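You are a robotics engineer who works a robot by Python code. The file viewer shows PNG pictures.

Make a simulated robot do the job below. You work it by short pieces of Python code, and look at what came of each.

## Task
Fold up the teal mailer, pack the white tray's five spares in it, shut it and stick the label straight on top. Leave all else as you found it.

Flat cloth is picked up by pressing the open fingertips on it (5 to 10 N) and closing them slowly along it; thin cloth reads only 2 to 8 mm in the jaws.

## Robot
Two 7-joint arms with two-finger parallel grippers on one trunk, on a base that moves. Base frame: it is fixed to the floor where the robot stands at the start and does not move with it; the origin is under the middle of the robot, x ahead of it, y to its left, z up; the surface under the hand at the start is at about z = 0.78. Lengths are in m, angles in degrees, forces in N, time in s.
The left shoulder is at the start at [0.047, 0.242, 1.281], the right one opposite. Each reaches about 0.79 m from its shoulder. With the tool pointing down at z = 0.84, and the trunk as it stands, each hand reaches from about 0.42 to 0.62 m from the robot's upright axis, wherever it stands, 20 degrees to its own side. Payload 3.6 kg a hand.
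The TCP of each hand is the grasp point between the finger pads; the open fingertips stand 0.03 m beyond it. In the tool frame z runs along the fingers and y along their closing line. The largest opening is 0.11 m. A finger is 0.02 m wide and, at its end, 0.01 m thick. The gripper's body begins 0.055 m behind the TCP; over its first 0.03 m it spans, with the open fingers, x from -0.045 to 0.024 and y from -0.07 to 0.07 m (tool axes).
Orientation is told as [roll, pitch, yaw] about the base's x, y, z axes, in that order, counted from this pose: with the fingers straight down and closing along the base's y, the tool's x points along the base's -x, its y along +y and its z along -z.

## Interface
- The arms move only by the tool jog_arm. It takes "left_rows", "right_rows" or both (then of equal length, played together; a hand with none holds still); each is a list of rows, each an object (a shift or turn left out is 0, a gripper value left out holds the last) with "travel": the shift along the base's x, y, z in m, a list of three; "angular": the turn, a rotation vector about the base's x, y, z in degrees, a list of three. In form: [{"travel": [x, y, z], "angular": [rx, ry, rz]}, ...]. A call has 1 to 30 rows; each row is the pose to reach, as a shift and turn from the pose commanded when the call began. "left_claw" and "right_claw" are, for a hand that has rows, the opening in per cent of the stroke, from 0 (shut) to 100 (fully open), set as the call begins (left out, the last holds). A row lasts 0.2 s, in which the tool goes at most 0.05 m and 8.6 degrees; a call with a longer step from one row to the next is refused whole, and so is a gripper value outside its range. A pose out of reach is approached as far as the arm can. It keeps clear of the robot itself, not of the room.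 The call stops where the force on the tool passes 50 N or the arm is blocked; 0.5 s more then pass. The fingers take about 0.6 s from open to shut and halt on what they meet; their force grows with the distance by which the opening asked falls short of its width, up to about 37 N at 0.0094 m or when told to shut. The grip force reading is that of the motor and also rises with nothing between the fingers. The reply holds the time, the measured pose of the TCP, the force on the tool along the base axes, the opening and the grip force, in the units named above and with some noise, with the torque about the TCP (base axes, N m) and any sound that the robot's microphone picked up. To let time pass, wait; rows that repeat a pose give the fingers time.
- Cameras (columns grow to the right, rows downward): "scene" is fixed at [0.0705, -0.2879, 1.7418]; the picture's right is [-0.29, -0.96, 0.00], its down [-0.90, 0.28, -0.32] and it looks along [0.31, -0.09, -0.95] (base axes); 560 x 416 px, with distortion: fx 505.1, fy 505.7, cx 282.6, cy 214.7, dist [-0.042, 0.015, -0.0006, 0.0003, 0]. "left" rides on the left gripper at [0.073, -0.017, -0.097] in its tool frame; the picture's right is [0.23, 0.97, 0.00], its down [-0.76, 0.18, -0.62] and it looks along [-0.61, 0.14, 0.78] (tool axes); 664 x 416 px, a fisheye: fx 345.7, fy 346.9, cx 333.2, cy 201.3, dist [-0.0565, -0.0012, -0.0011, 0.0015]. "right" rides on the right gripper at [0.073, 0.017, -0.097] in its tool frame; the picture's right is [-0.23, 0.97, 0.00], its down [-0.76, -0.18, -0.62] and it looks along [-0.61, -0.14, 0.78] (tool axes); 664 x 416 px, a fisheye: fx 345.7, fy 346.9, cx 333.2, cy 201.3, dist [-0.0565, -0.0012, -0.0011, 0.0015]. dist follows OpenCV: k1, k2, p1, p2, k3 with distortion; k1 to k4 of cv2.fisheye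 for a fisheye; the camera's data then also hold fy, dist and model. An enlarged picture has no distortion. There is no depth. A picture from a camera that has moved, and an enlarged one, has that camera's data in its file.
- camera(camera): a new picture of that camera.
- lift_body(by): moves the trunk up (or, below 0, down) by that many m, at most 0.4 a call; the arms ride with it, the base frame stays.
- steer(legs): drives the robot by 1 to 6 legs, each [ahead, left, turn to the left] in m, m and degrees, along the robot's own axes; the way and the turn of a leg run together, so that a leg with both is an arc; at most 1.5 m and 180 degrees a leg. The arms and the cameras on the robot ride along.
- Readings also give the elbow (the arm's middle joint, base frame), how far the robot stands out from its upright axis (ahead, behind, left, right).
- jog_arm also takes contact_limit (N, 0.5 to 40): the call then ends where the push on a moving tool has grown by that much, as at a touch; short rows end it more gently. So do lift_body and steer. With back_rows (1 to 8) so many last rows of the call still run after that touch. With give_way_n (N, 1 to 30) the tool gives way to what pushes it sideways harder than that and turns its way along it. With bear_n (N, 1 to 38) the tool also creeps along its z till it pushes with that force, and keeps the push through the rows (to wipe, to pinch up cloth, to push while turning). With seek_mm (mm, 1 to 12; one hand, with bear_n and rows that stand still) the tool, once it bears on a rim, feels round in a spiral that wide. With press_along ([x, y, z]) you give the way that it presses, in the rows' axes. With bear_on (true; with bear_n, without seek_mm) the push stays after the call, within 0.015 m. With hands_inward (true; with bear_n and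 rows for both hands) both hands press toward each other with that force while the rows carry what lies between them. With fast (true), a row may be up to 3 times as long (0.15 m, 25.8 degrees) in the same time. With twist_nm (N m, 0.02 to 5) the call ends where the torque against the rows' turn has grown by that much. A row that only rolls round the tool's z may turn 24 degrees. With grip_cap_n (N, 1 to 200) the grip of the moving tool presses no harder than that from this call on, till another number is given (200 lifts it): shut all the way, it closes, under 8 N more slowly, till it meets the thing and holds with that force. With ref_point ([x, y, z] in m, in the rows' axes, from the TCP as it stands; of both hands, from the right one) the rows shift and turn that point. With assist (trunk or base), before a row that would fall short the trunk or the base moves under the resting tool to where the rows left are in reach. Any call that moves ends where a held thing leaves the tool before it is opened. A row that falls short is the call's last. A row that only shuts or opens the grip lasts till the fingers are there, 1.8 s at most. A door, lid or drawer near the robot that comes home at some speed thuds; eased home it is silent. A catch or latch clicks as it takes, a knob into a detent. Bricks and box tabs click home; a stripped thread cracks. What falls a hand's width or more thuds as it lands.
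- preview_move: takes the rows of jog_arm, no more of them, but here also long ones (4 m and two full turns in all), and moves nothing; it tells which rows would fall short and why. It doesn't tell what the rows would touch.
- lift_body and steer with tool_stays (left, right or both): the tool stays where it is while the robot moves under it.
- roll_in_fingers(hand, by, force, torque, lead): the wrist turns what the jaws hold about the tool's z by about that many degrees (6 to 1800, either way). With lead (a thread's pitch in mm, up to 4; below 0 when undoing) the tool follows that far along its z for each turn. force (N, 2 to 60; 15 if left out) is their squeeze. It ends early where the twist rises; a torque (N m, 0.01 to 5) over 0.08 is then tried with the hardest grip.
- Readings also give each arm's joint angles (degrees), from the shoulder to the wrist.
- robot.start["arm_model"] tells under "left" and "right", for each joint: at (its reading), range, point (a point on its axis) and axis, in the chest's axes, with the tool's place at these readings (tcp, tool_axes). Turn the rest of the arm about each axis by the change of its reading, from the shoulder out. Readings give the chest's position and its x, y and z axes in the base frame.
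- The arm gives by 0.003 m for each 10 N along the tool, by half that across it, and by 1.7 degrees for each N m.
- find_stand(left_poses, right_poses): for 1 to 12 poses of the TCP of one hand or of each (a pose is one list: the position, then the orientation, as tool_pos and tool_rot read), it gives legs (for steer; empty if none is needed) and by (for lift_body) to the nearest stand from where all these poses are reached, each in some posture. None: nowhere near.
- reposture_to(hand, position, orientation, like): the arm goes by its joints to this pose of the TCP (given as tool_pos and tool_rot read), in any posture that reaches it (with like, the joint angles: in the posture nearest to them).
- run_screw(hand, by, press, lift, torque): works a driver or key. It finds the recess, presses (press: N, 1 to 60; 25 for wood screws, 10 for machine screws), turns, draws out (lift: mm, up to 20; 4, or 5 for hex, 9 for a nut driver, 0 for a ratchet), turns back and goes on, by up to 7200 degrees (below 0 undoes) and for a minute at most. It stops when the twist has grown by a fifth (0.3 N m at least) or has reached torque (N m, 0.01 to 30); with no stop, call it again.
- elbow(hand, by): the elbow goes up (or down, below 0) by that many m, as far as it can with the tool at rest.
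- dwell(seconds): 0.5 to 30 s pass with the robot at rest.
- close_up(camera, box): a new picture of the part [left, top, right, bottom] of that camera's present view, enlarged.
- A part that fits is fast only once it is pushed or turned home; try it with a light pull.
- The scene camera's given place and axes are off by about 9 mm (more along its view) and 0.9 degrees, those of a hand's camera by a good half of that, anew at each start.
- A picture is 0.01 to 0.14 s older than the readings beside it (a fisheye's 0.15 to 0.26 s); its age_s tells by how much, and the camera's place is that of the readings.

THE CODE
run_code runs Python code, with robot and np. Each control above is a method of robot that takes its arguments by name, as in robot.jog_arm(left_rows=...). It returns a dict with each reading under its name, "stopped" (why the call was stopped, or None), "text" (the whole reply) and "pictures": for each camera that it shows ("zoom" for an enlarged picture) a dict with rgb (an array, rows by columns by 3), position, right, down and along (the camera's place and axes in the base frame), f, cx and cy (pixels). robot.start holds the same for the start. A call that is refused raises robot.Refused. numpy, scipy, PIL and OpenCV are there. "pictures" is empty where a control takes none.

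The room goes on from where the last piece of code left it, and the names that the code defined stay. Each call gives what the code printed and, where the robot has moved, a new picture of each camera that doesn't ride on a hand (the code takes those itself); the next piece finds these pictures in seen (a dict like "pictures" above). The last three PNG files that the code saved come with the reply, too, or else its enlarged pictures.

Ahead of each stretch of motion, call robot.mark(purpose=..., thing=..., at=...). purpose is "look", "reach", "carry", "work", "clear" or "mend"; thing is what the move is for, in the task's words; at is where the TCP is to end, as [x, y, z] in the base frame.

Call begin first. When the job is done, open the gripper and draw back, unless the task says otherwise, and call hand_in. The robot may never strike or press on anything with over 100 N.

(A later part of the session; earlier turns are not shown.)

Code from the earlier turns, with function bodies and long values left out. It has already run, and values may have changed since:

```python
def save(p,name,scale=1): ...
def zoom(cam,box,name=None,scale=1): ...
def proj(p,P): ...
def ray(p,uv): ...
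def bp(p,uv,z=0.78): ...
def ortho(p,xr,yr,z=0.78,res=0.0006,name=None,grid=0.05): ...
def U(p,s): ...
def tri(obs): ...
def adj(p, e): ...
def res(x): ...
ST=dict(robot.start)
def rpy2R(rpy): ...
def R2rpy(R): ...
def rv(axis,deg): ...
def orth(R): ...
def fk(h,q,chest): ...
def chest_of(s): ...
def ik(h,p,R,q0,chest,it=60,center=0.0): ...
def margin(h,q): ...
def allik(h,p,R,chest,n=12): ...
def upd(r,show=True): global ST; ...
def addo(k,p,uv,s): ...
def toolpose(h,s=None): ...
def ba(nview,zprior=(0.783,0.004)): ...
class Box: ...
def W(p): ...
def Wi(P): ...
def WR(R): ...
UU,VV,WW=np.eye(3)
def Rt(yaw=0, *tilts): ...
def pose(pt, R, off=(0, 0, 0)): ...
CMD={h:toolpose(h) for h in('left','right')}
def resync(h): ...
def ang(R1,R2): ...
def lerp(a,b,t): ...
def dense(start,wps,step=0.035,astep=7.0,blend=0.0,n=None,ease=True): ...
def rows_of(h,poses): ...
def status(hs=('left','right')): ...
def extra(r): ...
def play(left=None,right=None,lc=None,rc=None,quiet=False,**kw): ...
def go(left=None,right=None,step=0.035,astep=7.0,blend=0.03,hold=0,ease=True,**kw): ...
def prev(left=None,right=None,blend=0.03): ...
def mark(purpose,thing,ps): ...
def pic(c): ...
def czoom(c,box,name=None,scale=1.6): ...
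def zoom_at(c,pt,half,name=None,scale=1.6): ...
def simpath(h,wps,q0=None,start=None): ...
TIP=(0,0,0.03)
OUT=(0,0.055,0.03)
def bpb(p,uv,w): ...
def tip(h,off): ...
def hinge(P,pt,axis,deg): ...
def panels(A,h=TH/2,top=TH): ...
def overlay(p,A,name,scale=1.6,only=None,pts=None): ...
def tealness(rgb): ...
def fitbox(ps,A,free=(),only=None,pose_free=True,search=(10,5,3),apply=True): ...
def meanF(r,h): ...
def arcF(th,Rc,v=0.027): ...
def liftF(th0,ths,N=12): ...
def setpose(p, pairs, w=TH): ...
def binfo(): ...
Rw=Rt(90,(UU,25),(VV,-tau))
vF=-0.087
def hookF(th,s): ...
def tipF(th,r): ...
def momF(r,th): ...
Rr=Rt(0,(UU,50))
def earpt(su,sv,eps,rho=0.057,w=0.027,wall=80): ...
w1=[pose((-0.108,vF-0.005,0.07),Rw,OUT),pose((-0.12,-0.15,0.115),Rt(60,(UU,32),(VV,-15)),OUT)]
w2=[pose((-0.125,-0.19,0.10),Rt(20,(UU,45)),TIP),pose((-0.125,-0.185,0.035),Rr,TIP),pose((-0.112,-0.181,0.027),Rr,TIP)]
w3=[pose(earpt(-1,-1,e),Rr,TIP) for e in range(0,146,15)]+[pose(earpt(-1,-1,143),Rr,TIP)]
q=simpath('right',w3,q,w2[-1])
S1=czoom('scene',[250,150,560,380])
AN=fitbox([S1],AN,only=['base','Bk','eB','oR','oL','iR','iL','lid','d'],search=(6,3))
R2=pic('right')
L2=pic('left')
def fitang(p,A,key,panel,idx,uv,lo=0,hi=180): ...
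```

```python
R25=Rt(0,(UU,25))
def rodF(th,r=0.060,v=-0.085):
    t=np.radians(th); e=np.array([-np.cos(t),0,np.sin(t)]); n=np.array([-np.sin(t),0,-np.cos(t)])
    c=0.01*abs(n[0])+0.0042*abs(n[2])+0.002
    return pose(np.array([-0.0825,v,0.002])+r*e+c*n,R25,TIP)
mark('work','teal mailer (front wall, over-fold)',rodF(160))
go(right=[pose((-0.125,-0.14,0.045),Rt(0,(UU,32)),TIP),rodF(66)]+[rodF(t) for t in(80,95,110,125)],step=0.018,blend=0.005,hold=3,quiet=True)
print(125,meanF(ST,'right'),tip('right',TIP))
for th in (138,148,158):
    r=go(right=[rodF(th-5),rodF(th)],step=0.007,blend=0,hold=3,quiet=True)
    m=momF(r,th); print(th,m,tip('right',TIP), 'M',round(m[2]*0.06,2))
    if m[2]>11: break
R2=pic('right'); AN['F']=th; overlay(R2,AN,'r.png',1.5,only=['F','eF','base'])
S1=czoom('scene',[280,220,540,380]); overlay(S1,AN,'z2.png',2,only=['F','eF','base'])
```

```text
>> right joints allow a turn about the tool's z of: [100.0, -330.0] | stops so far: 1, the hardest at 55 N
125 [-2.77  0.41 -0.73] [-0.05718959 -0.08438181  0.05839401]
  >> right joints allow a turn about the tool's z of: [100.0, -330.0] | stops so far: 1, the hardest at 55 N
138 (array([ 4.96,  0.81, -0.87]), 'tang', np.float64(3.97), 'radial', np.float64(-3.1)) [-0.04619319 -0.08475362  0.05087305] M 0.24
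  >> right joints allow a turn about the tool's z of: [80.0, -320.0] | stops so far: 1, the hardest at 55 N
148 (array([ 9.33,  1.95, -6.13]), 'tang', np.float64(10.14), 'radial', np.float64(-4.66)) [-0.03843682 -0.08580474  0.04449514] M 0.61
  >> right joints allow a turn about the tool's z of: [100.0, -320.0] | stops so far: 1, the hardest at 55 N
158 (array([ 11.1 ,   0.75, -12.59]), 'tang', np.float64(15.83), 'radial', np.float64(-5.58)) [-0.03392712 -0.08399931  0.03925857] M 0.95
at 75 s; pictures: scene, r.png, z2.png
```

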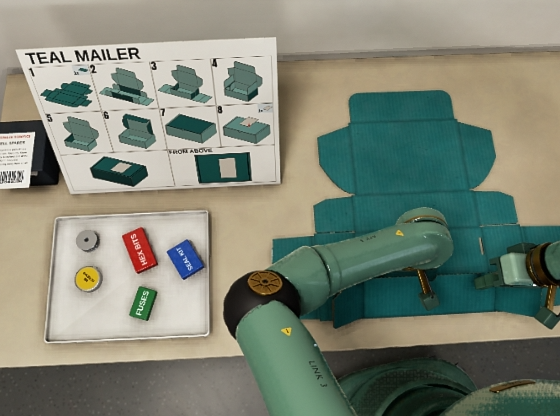

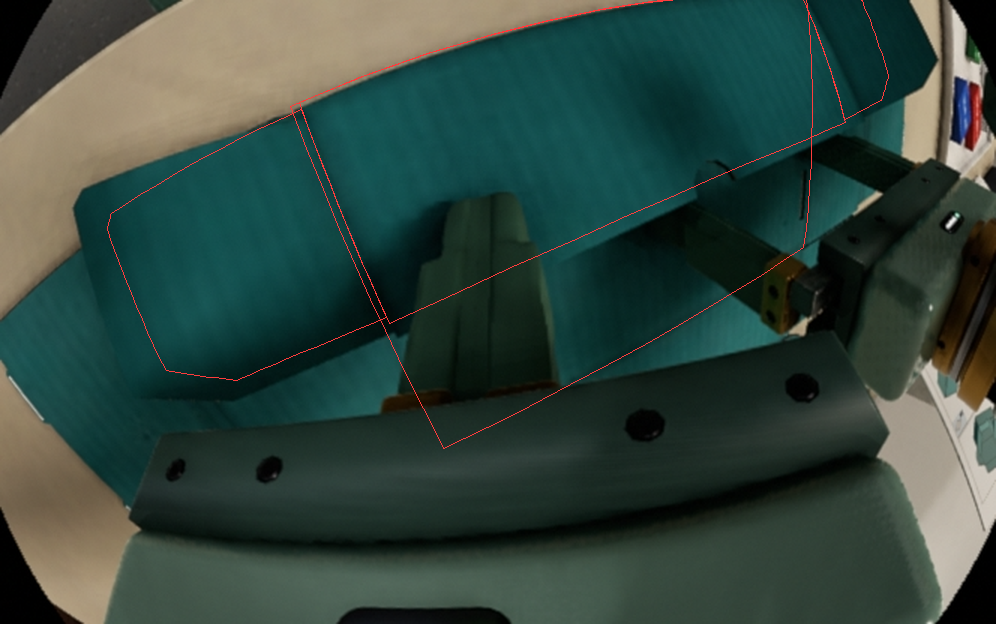

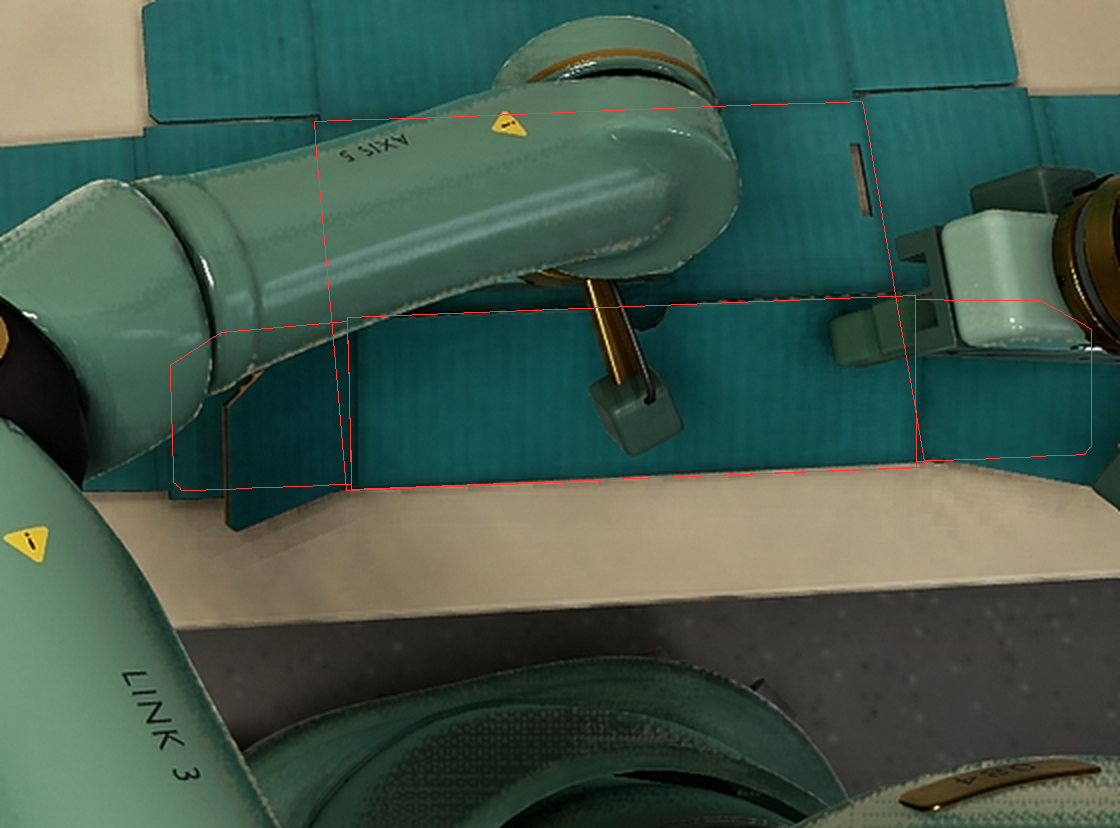

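```python
pe=pose((-0.122,-0.181,0.029),Rr,TIP)
mark('reach','teal mailer (front right ear)',pe)
go(right=[rodF(t) for t in(145,130,110,90,70)]+[pose((-0.135,-0.14,0.045),Rt(0,(UU,35)),TIP),pose((-0.135,-0.178,0.03),Rr,TIP),pe],step=0.018,blend=0.006)
S1=czoom('scene',[250,150,560,380]); AN['F']=78
AN=fitbox([S1],AN,only=['base','Bk','eB','oR','oL','iR','iL','lid','d'],search=(6,3))
overlay(S1,AN,'z1.png',2); print(tip('right',TIP))
R2=pic('right'); overlay(R2,AN,'r.png',1.5,only=['F','eF','base'])
```

```text
>> right joints allow a turn about the tool's z of: [140.0, -360.0] | stops so far: 1, the hardest at 55 N
right uvw [-0.1195 -0.206   0.0483] rpy [49.1 -0.2  0.1] F [-0.1  0.1 -0.9] M [-0.02  0.   -0.01] grip 0.0001 28.4 err [ 2.5 -2.   0. ] q [  53   65 -122  117   83    4   33]
fit du,dv(mm),dyaw [ 1.69 -0.24  0.47] {} n [143] rms 0.57
[-0.12262568 -0.18207171  0.0286579 ]
at 79 s; pictures: scene, z1.png, r.png
```

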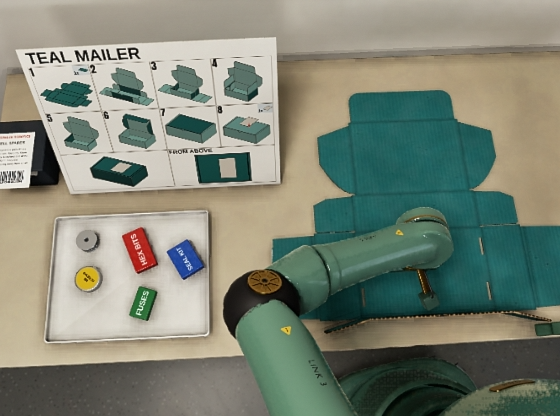

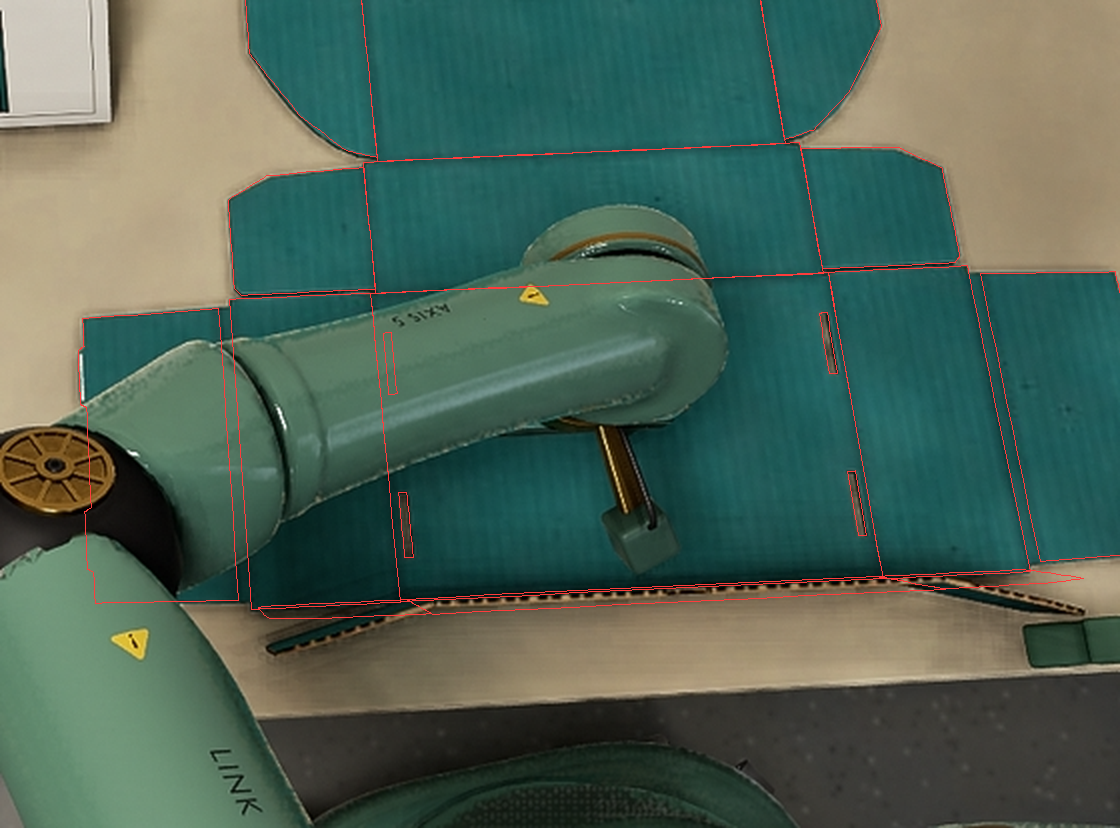

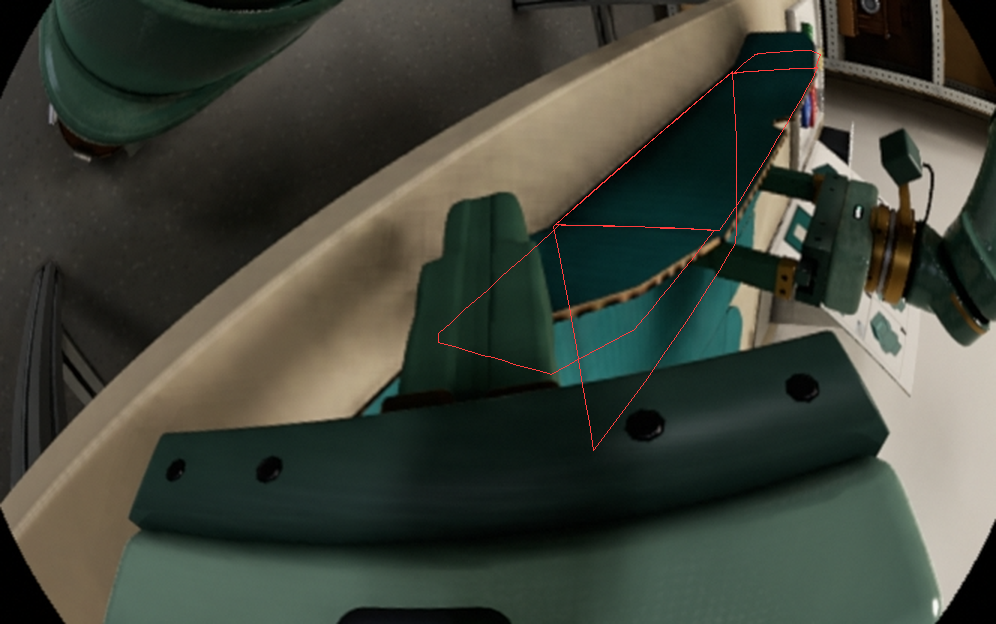

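```python
def earpt(su,sv,eps,rho=0.057,wall=81,w=None):
    e=np.radians(eps); Fa=min(91,wall+15*np.cos(e))
    if w is None: w=0.022+0.007*np.sin(e)**2
    H=np.array([su*(0.0825+(w+0.005)*np.tan(np.radians(90-Fa))),sv*0.124])
    d=np.array([-su*np.sin(e),sv*np.cos(e)]); n=np.array([su*np.cos(e),sv*np.sin(e)])
    c=0.01*abs(np.cos(e))+0.0064*abs(np.sin(e))+0.002
    return np.r_[H+rho*d+c*n,w]
w3=[pose(earpt(-1,-1,e),Rr,TIP) for e in range(-10,166,25)]
mark('work','teal mailer (front right ear)',w3[-1])
r=go(right=w3,step=0.02,blend=0.01,hold=3)
print(meanF(r,'right'),tip('right',TIP))
S1=czoom('scene',[400,220,560,360]); overlay(S1,{**AN,'F':68,'eFR':165},'z1.png',2,only=['F','eFR','base'])
R2=pic('right'); overlay(R2,{**AN,'F':68,'eFR':165},'r.png',1.5,only=['F','eFR','base'])
```

```text
>> right joints allow a turn about the tool's z of: [120.0, -360.0] | stops so far: 1, the hardest at 55 N
right uvw [-0.066  -0.0958  0.0416] rpy [49.   0.1  0.2] F [1.2 0.2 0.1] M [-0.02 -0.01 -0.01] grip 0.0001 28.1 err [ 0.8 -0.4 -0.2] q [  45   49 -101  109   53  -14   80]
[ 0.76 -0.01 -0.19] [-0.0660858  -0.07314823  0.02191826]
at 82 s; pictures: scene, z1.png, r.png
```

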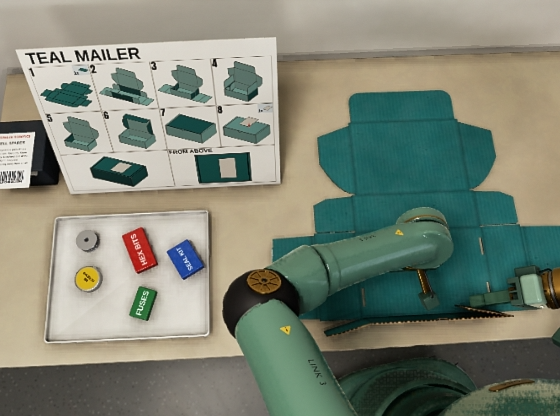

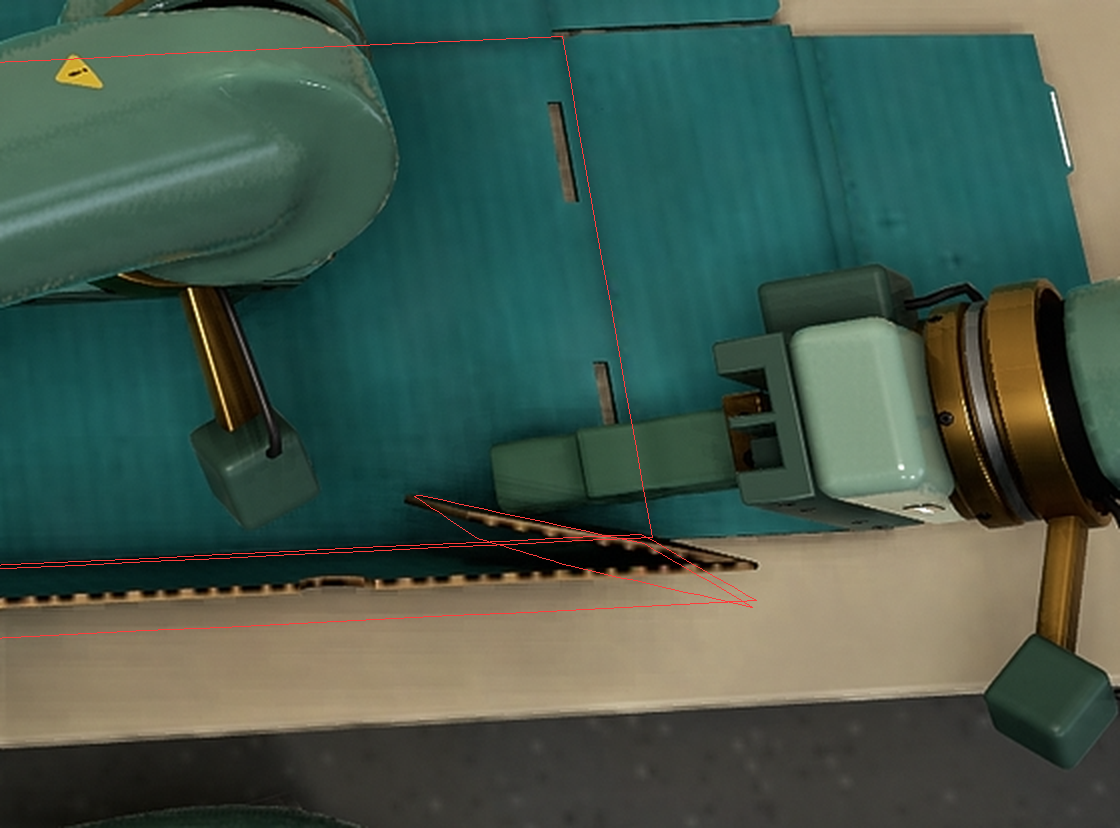

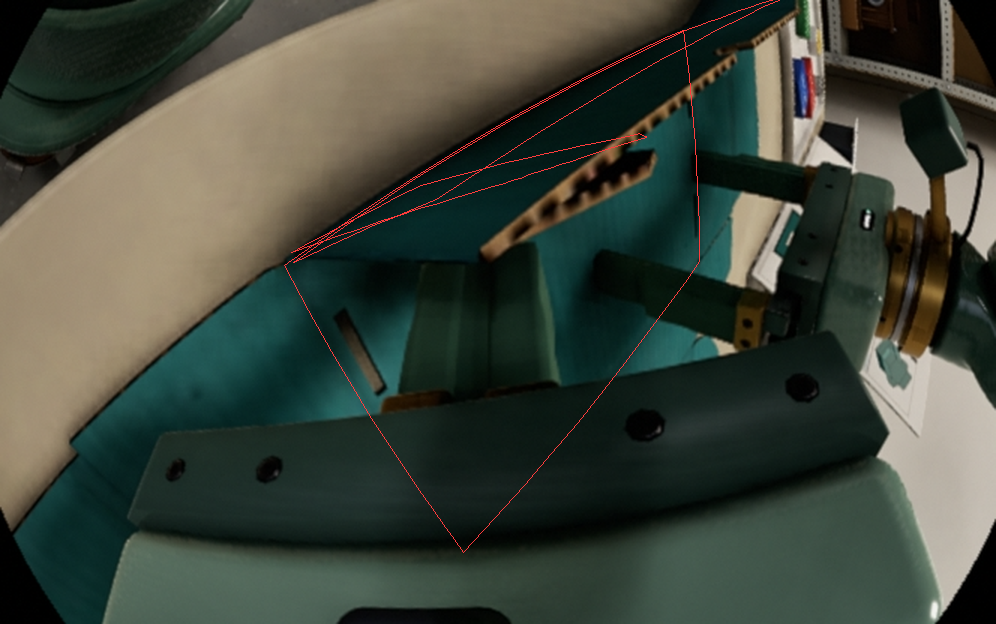

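```python
RO=(0,-0.055,0.03)   # right hand at yaw 0: its right finger's pad corner
Re=Rt(0,(UU,3.3))
tgt=pose((0.113,-0.207,0.0025),Re,RO)
mark('reach','teal mailer (back right ear)',tgt)
go(right=[pose(earpt(-1,-1,e),Rr,TIP) for e in(140,115,90)]+[pose((-0.012,-0.155,0.032),Rt(0,(UU,45)),TIP),pose((0.04,-0.165,0.045),Rt(0,(UU,28)),TIP)],step=0.025,blend=0.01,quiet=True)
r=go(right=[pose((0.10,-0.211,0.022),Rt(0,(UU,8)),RO),tgt],rc=100,step=0.018,blend=0.012,hold=1)
print(tip('right',RO),meanF(r,'right'))
S1=czoom('scene',[250,150,560,380]); AN.update(F=80,eFR=90,eFL=-17)
AN=fitbox([S1],AN,only=['base','Bk','eB','oR','oL','iR','iL','lid','d'],search=(6,3))
overlay(S1,AN,'z1.png',2)
R3=zoom_at('right',tip('right',RO),60); overlay(R3,AN,'z2.png',only=['eBR'])
print(tip('right',RO))
```

```text
>> right joints allow a turn about the tool's z of: [90.0, -260.0] | stops so far: 1, the hardest at 55 N
  >> right joints allow a turn about the tool's z of: [90.0, -250.0] | stops so far: 1, the hardest at 55 N
right uvw [ 0.1149 -0.1545  0.0351] rpy [2.4 0.3 0.2] F [-0.9 -0.6  0.1] M [0. 0. 0.] grip 0.1094 0.0 err [ 1.9 -0.6 -0.5] q [  83   25 -128   82   98  -52   85]
[ 0.11491019 -0.20816258  0.0028236 ] [-0.89 -0.55  0.1 ]
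fit du,dv(mm),dyaw [-0.14 -0.13 -0.  ] {} n [80] rms 0.5
[ 0.11504838 -0.20802877  0.0028236 ]
at 86 s; pictures: scene, z1.png, z2.png
```

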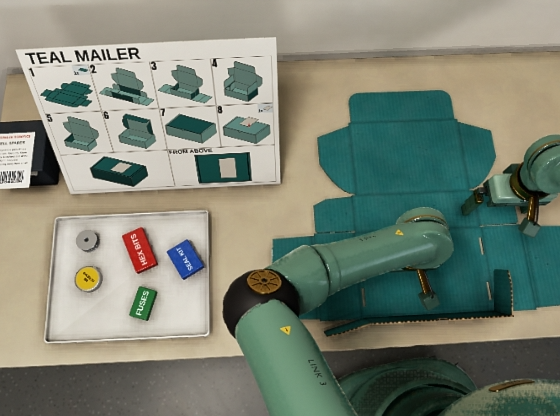

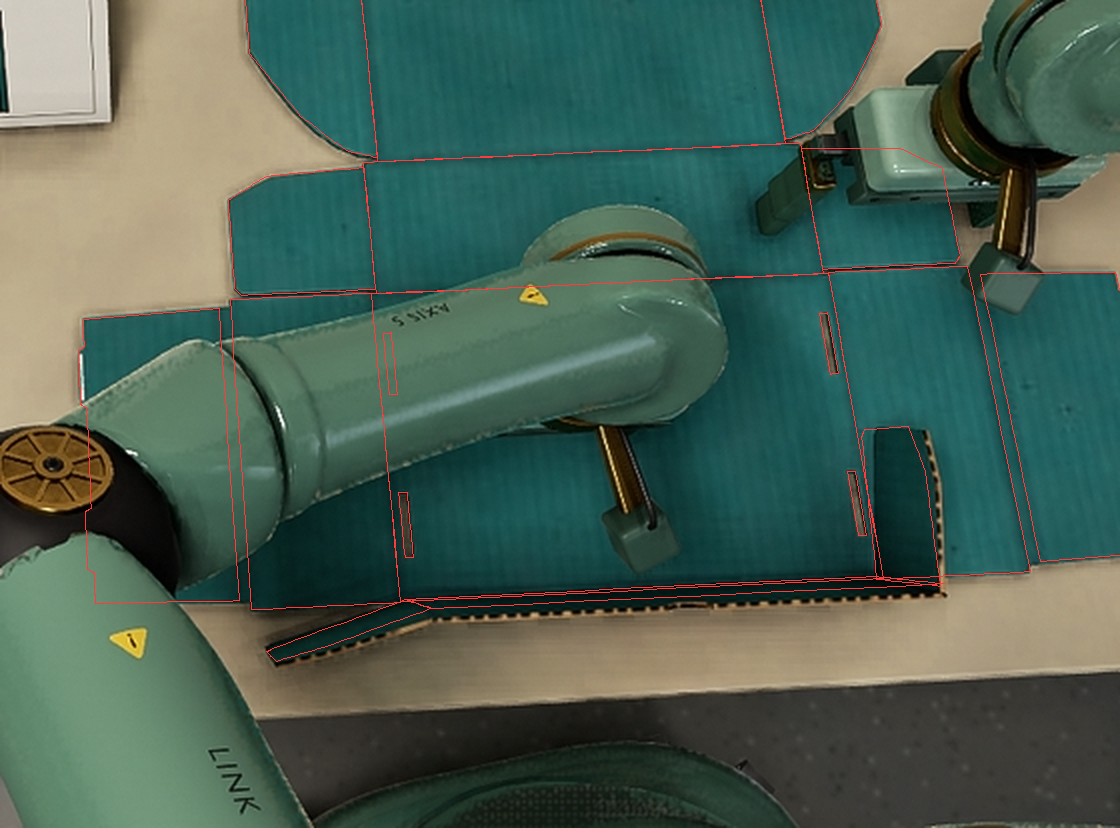

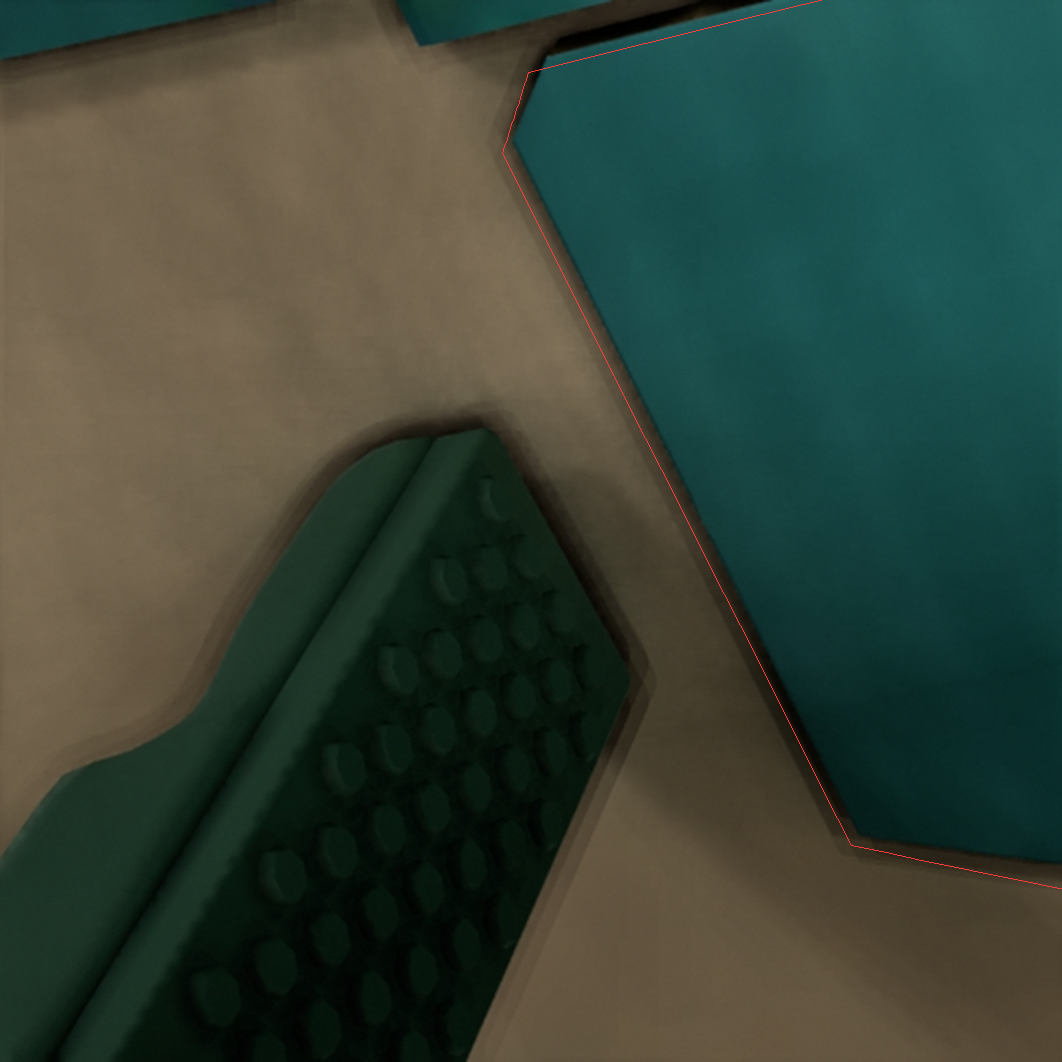

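```python
def trim(h,g=0.7):
    if np.linalg.norm(ST.get(h+'_force'))<1.8: CMD[h]=lerp(CMD[h],toolpose(h),g)
trim('right',0.85)
mark('work','teal mailer (back right ear)',pose((0.114,-0.065,0.015),Re,RO))
r=play(right=[pose((0.114,-0.205,0.0),Re,RO),pose((0.114,-0.201,-0.0006),Re,RO)]+[pose((0.114,-0.1983,-0.0006),Re,RO)]*4)
print(tip('right',RO),meanF(r,'right'))
R3=zoom_at('right',tip('right',RO),60); overlay(R3,AN,'z2.png',only=['eBR'])
```

```text
>> right joints allow a turn about the tool's z of: [90.0, -250.0] | stops so far: 1, the hardest at 55 N
right uvw [ 0.1137 -0.1462  0.0321] rpy [ 2.3 -0.3  0.1] F [-1.4 -3.2  2.7] M [-0.26  0.05 -0.02] grip 0.1102 1.1 err [-0.3 -1.1 -0.4] q [  80   25 -124   81   96  -55   87]
[ 1.13997939e-01 -1.99937352e-01 -8.26392850e-05] [-0.49 -2.59  2.37]
at 87 s; pictures: scene, z2.png
```

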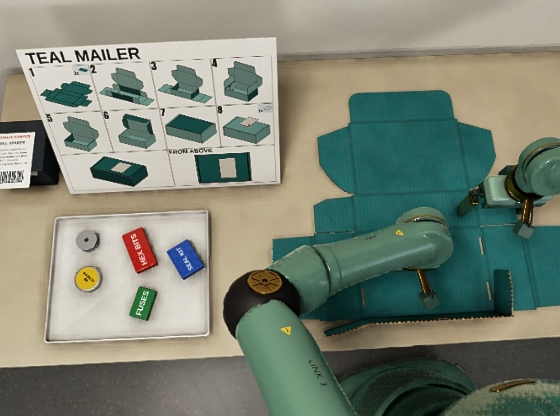

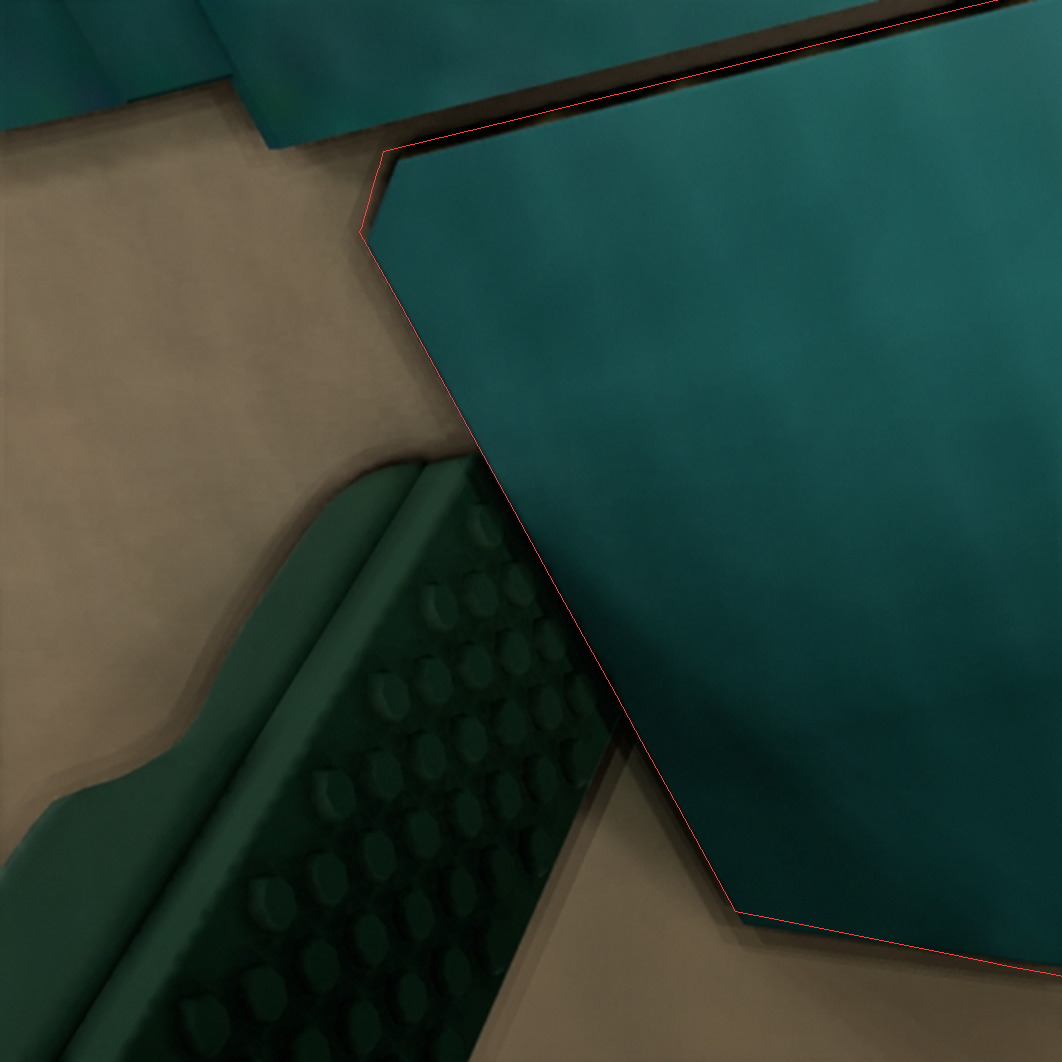

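```python
def earB(th,Rc,off=0.0012):
    t=np.radians(th); return pose((0.114,-0.1232-Rc*np.cos(t)-off*np.sin(t),0.0012+Rc*np.sin(t)-off*np.cos(t)),Re,RO)
def polR(r,th):
    F=-meanF(r,'right'); t=np.radians(th); return F.round(2),'tang',round(F[1]*np.sin(t)+F[2]*np.cos(t),2),'radial',round(F[1]*np.cos(t)-F[2]*np.sin(t),2)
r=play(right=[pose((0.114,-0.1966,-0.0003),Re,RO)]+[earB(t,0.0734+t*0.00002) for t in(3,9,16,24,32,40,40,40,40)])
print(polR(r,40),tip('right',RO))
R3=zoom_at('right',tip('right',RO),60); overlay(R3,{**AN,'eBR':40},'z2.png',only=['eBR'])
```

```text
>> right joints allow a turn about the tool's z of: [90.0, -260.0] | stops so far: 1, the hardest at 55 N
right uvw [ 0.1136 -0.1301  0.0824] rpy [ 2.5 -0.3  0.2] F [-1.1 -4.3  2.7] M [-0.21  0.02 -0.07] grip 0.1102 1.4 err [-0.4 -2.4  1.3] q [  86   25 -123   88   99  -60   92]
(array([ 0.99,  3.93, -2.06]), 'tang', np.float64(0.95), 'radial', np.float64(4.33)) [ 0.11393327 -0.18369516  0.05002993]
at 89 s; pictures: scene, z2.png
```

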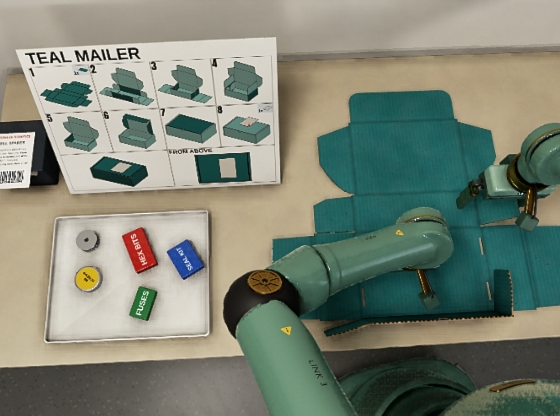

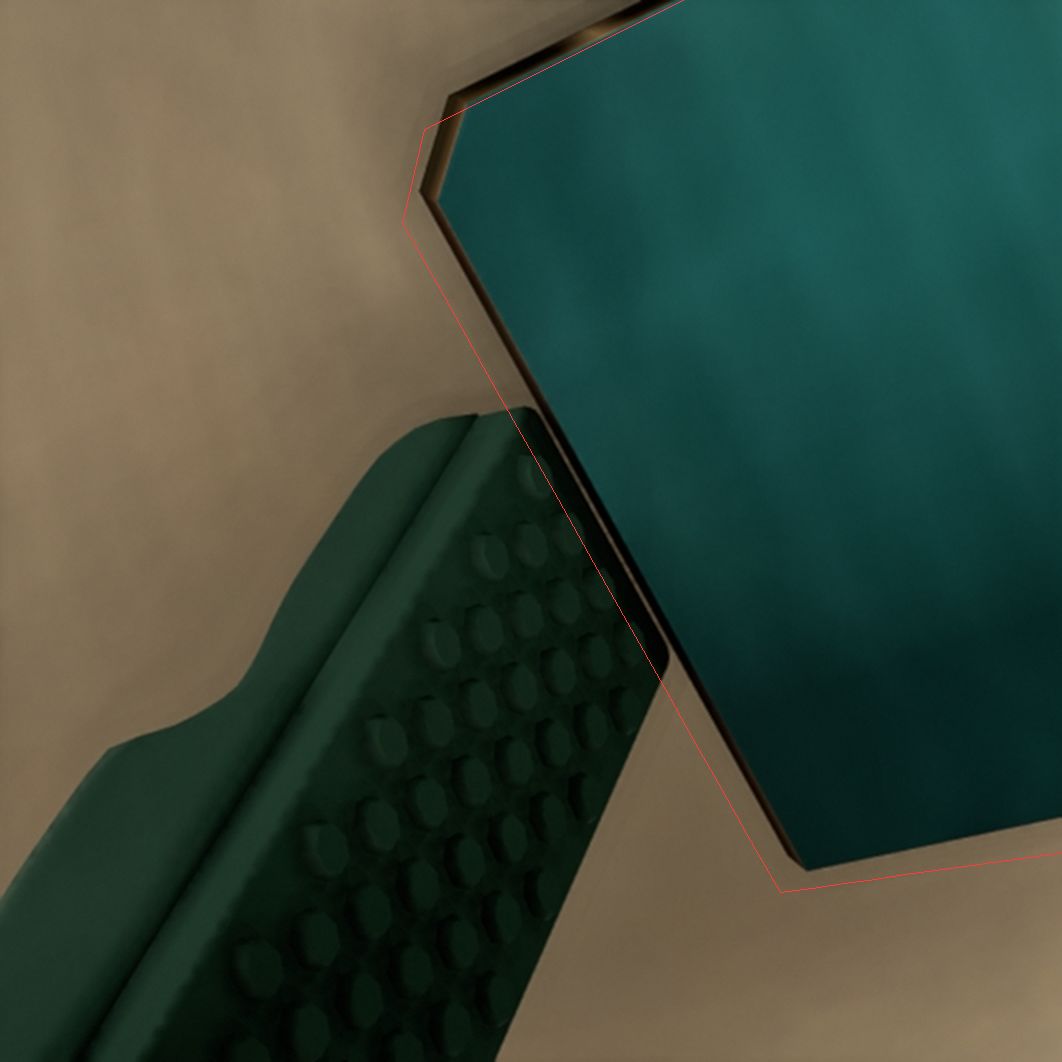

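```python
def earB2(th,Rc,tau,off=0.0012):
    t=np.radians(th); return pose((0.114,-0.1232-Rc*np.cos(t)-off*np.sin(t),0.0012+Rc*np.sin(t)-off*np.cos(t)),Rt(0,(UU,tau)),RO)
P=[earB2(*x) for x in [(47,.0743,3.3),(57,.0746,3.3),(67,.0749,5),(77,.0751,10),(87,.0752,16),(97,.0752,22),(104,.072,26),(111,.066,28),(120,.06,30),(133,.059,30,.002),(146,.06,30,.003),(158,.061,30,.005),(165,.062,30,.006)]]
pr=robot.preview_move(right_rows=rows_of('right',P)); print(pr['text'][:400])
if 'every row' in pr['text']:
    r=play(right=P+[P[-1]]*3)
    print(polR(r,165),tip('right',RO))
    R3=zoom_at('right',tip('right',RO),110); overlay(R3,{**AN,'eBR':165},'z2.png',only=['eBR'])
```

```text
every row is in reach
  >> right joints allow a turn about the tool's z of: [150.0, -240.0] | stops so far: 1, the hardest at 55 N
right uvw [ 0.1137 -0.0342  0.0773] rpy [29.8 -0.2  0.3] F [-1.1  0.3  0.5] M [-0.04  0.02 -0.03] grip 0.1093 0.1 err [-0.3 -2.   0.8] q [  74   26 -110   82   99  -37   71]
(array([-0.26,  0.22, -0.65]), 'tang', np.float64(0.68), 'radial', np.float64(-0.04)) [ 0.11407167 -0.067046    0.02393379]
at 92 s; pictures: scene, z2.png
```

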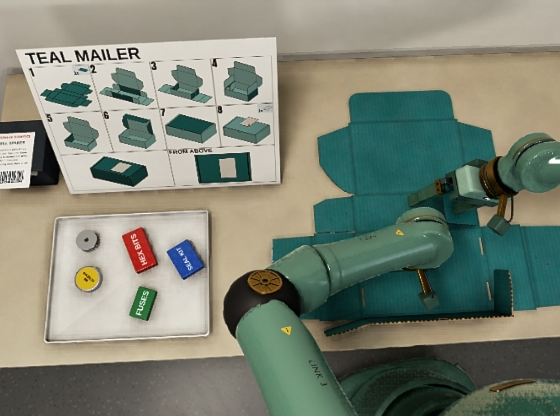

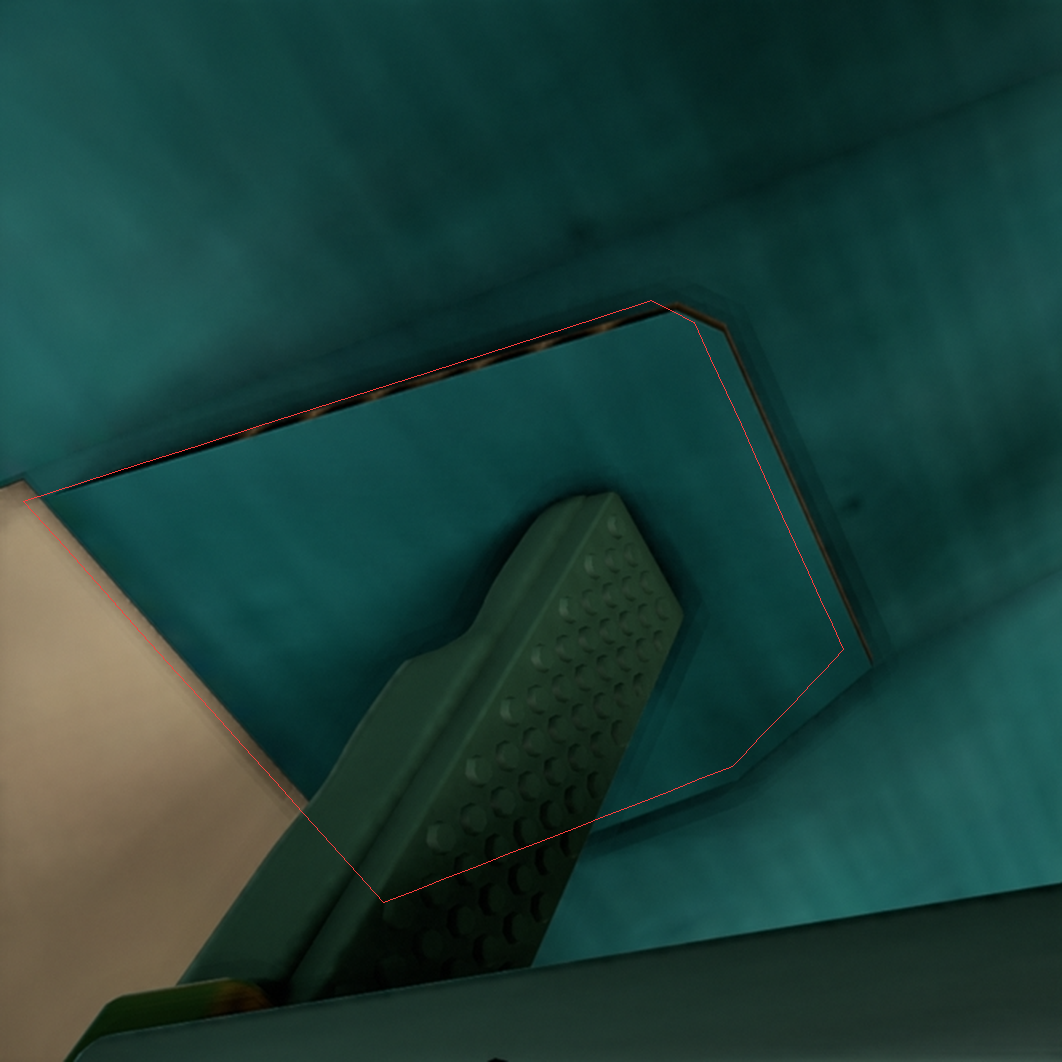

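```python
Sc=pic('scene'); print('left wrist far edge',bpb(Sc,(424,207),0.2).round(3),bpb(Sc,(424,207),0.24).round(3))
GP=(0,0,0.017)
def backG(th,lean):
    t=np.radians(50.9+th); return pose((0.0835+0.0768*np.cos(t),-0.1232,0.0014+0.0768*np.sin(t)),Rt(0,(VV,lean)),GP)
print(Rt(0,(VV,28))[:,2])
P=[earB2(175,.06,30,.007),earB2(175,.06,30,.007)]
play(right=P,quiet=True); print(meanF(ST,'right'),tip('right',RO))
g0=backG(0,28)
mark('reach','teal mailer (back right ear, as a handle)',g0)
wp=[earB2(150,.06,28,.003),earB2(120,.058,22,.002),earB2(92,.056,12,.002),g0]
simpath('right',wp+[backG(t,max(-8,28-t)) for t in range(10,91,10)])
go(right=wp,step=0.02,blend=0.015)
trim('right')
R3=zoom_at('right',(0.125,-0.123,0.06),110); overlay(R3,{**AN,'eBR':90},'z2.png',only=['eBR'])
```

```text
left wrist far edge [0.063 0.044 0.2  ] [0.05  0.057 0.24 ]
[-0.46947156  0.         -0.88294759]
  >> right joints allow a turn about the tool's z of: [150.0, -240.0] | stops so far: 1, the hardest at 55 N
[ 0.26 -0.22  0.65] [ 0.11349973 -0.0656896   0.01584843]
right end q [  47.   33.  -82.  108.   70. -100.  115.] worst err 0.0000 min margin 36 elbow [-0.06 -0.4   0.3 ]
  >> right joints allow a turn about the tool's z of: [110.0, -240.0] | stops so far: 1, the hardest at 55 N
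right uvw [ 0.1396 -0.1218  0.0758] rpy [-0.2 28.   0.1] F [-0.5 -1.1  0.8] M [ 0.    0.   -0.01] grip 0.1094 0.1 err [-0.3  1.4 -0.2] q [  74    8 -112   37  145  -99   64]
at 95 s; pictures: scene, z2.png
```

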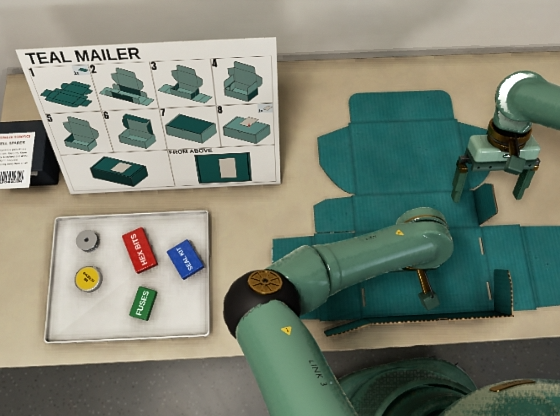

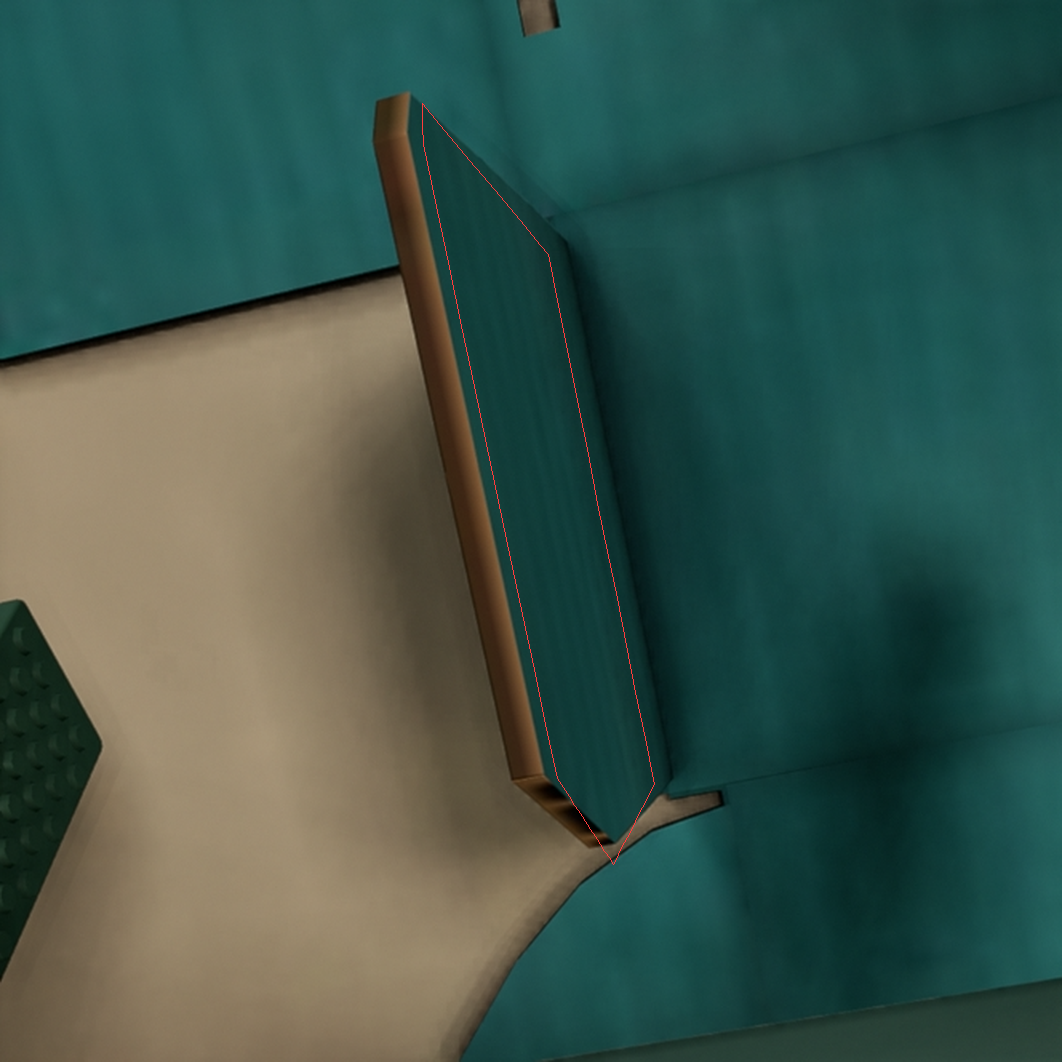

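```python
g0=backG(0,28)
r=play(right=[g0]*2,rc=0,grip_cap_n=22)
mark('work','teal mailer (back wall)',backG(90,-6))
r=go(right=[backG(t,28-t) for t in(7,14,21,28,34)],step=0.008,astep=5,blend=0,hold=3)
print(meanF(r,'right'),meanF(r,'left'))
S1=czoom('scene',[250,50,560,345]); overlay(S1,{**AN,'eBR':90,'Bk':34},'z1.png',2)
R3=zoom_at('right',(0.10,-0.123,0.07),110); overlay(R3,{**AN,'eBR':90,'Bk':34},'z2.png',only=['eBR','Bk'])
```

```text
>> right joints allow a turn about the tool's z of: [110.0, -250.0] | stops so far: 1, the hardest at 55 N
right uvw [ 0.1406 -0.1243  0.0758] rpy [-0.2 27.7  0.1] F [0.3 0.5 0.5] M [0.05 0.02 0.01] grip 0.085 0.1 err [ 0.7 -1.1 -0.2] q [  74    9 -112   38  144  -98   64]
  >> right joints allow a turn about the tool's z of: [60.0, -280.0] | stops so far: 1, the hardest at 55 N
right uvw [ 0.0896 -0.1246  0.0956] rpy [-0.1 -6.2 -0. ] F [-1.2  1.2  0.6] M [0.14 0.04 0.  ] grip 0.0029 8.5 err [ 1.  -1.4  0.8] q [  87   26 -123   99   86  -66  110]
[-0.28 -0.11  0.15] [-1.23  3.16 31.21]
at 99 s; pictures: scene, z1.png, z2.png
```

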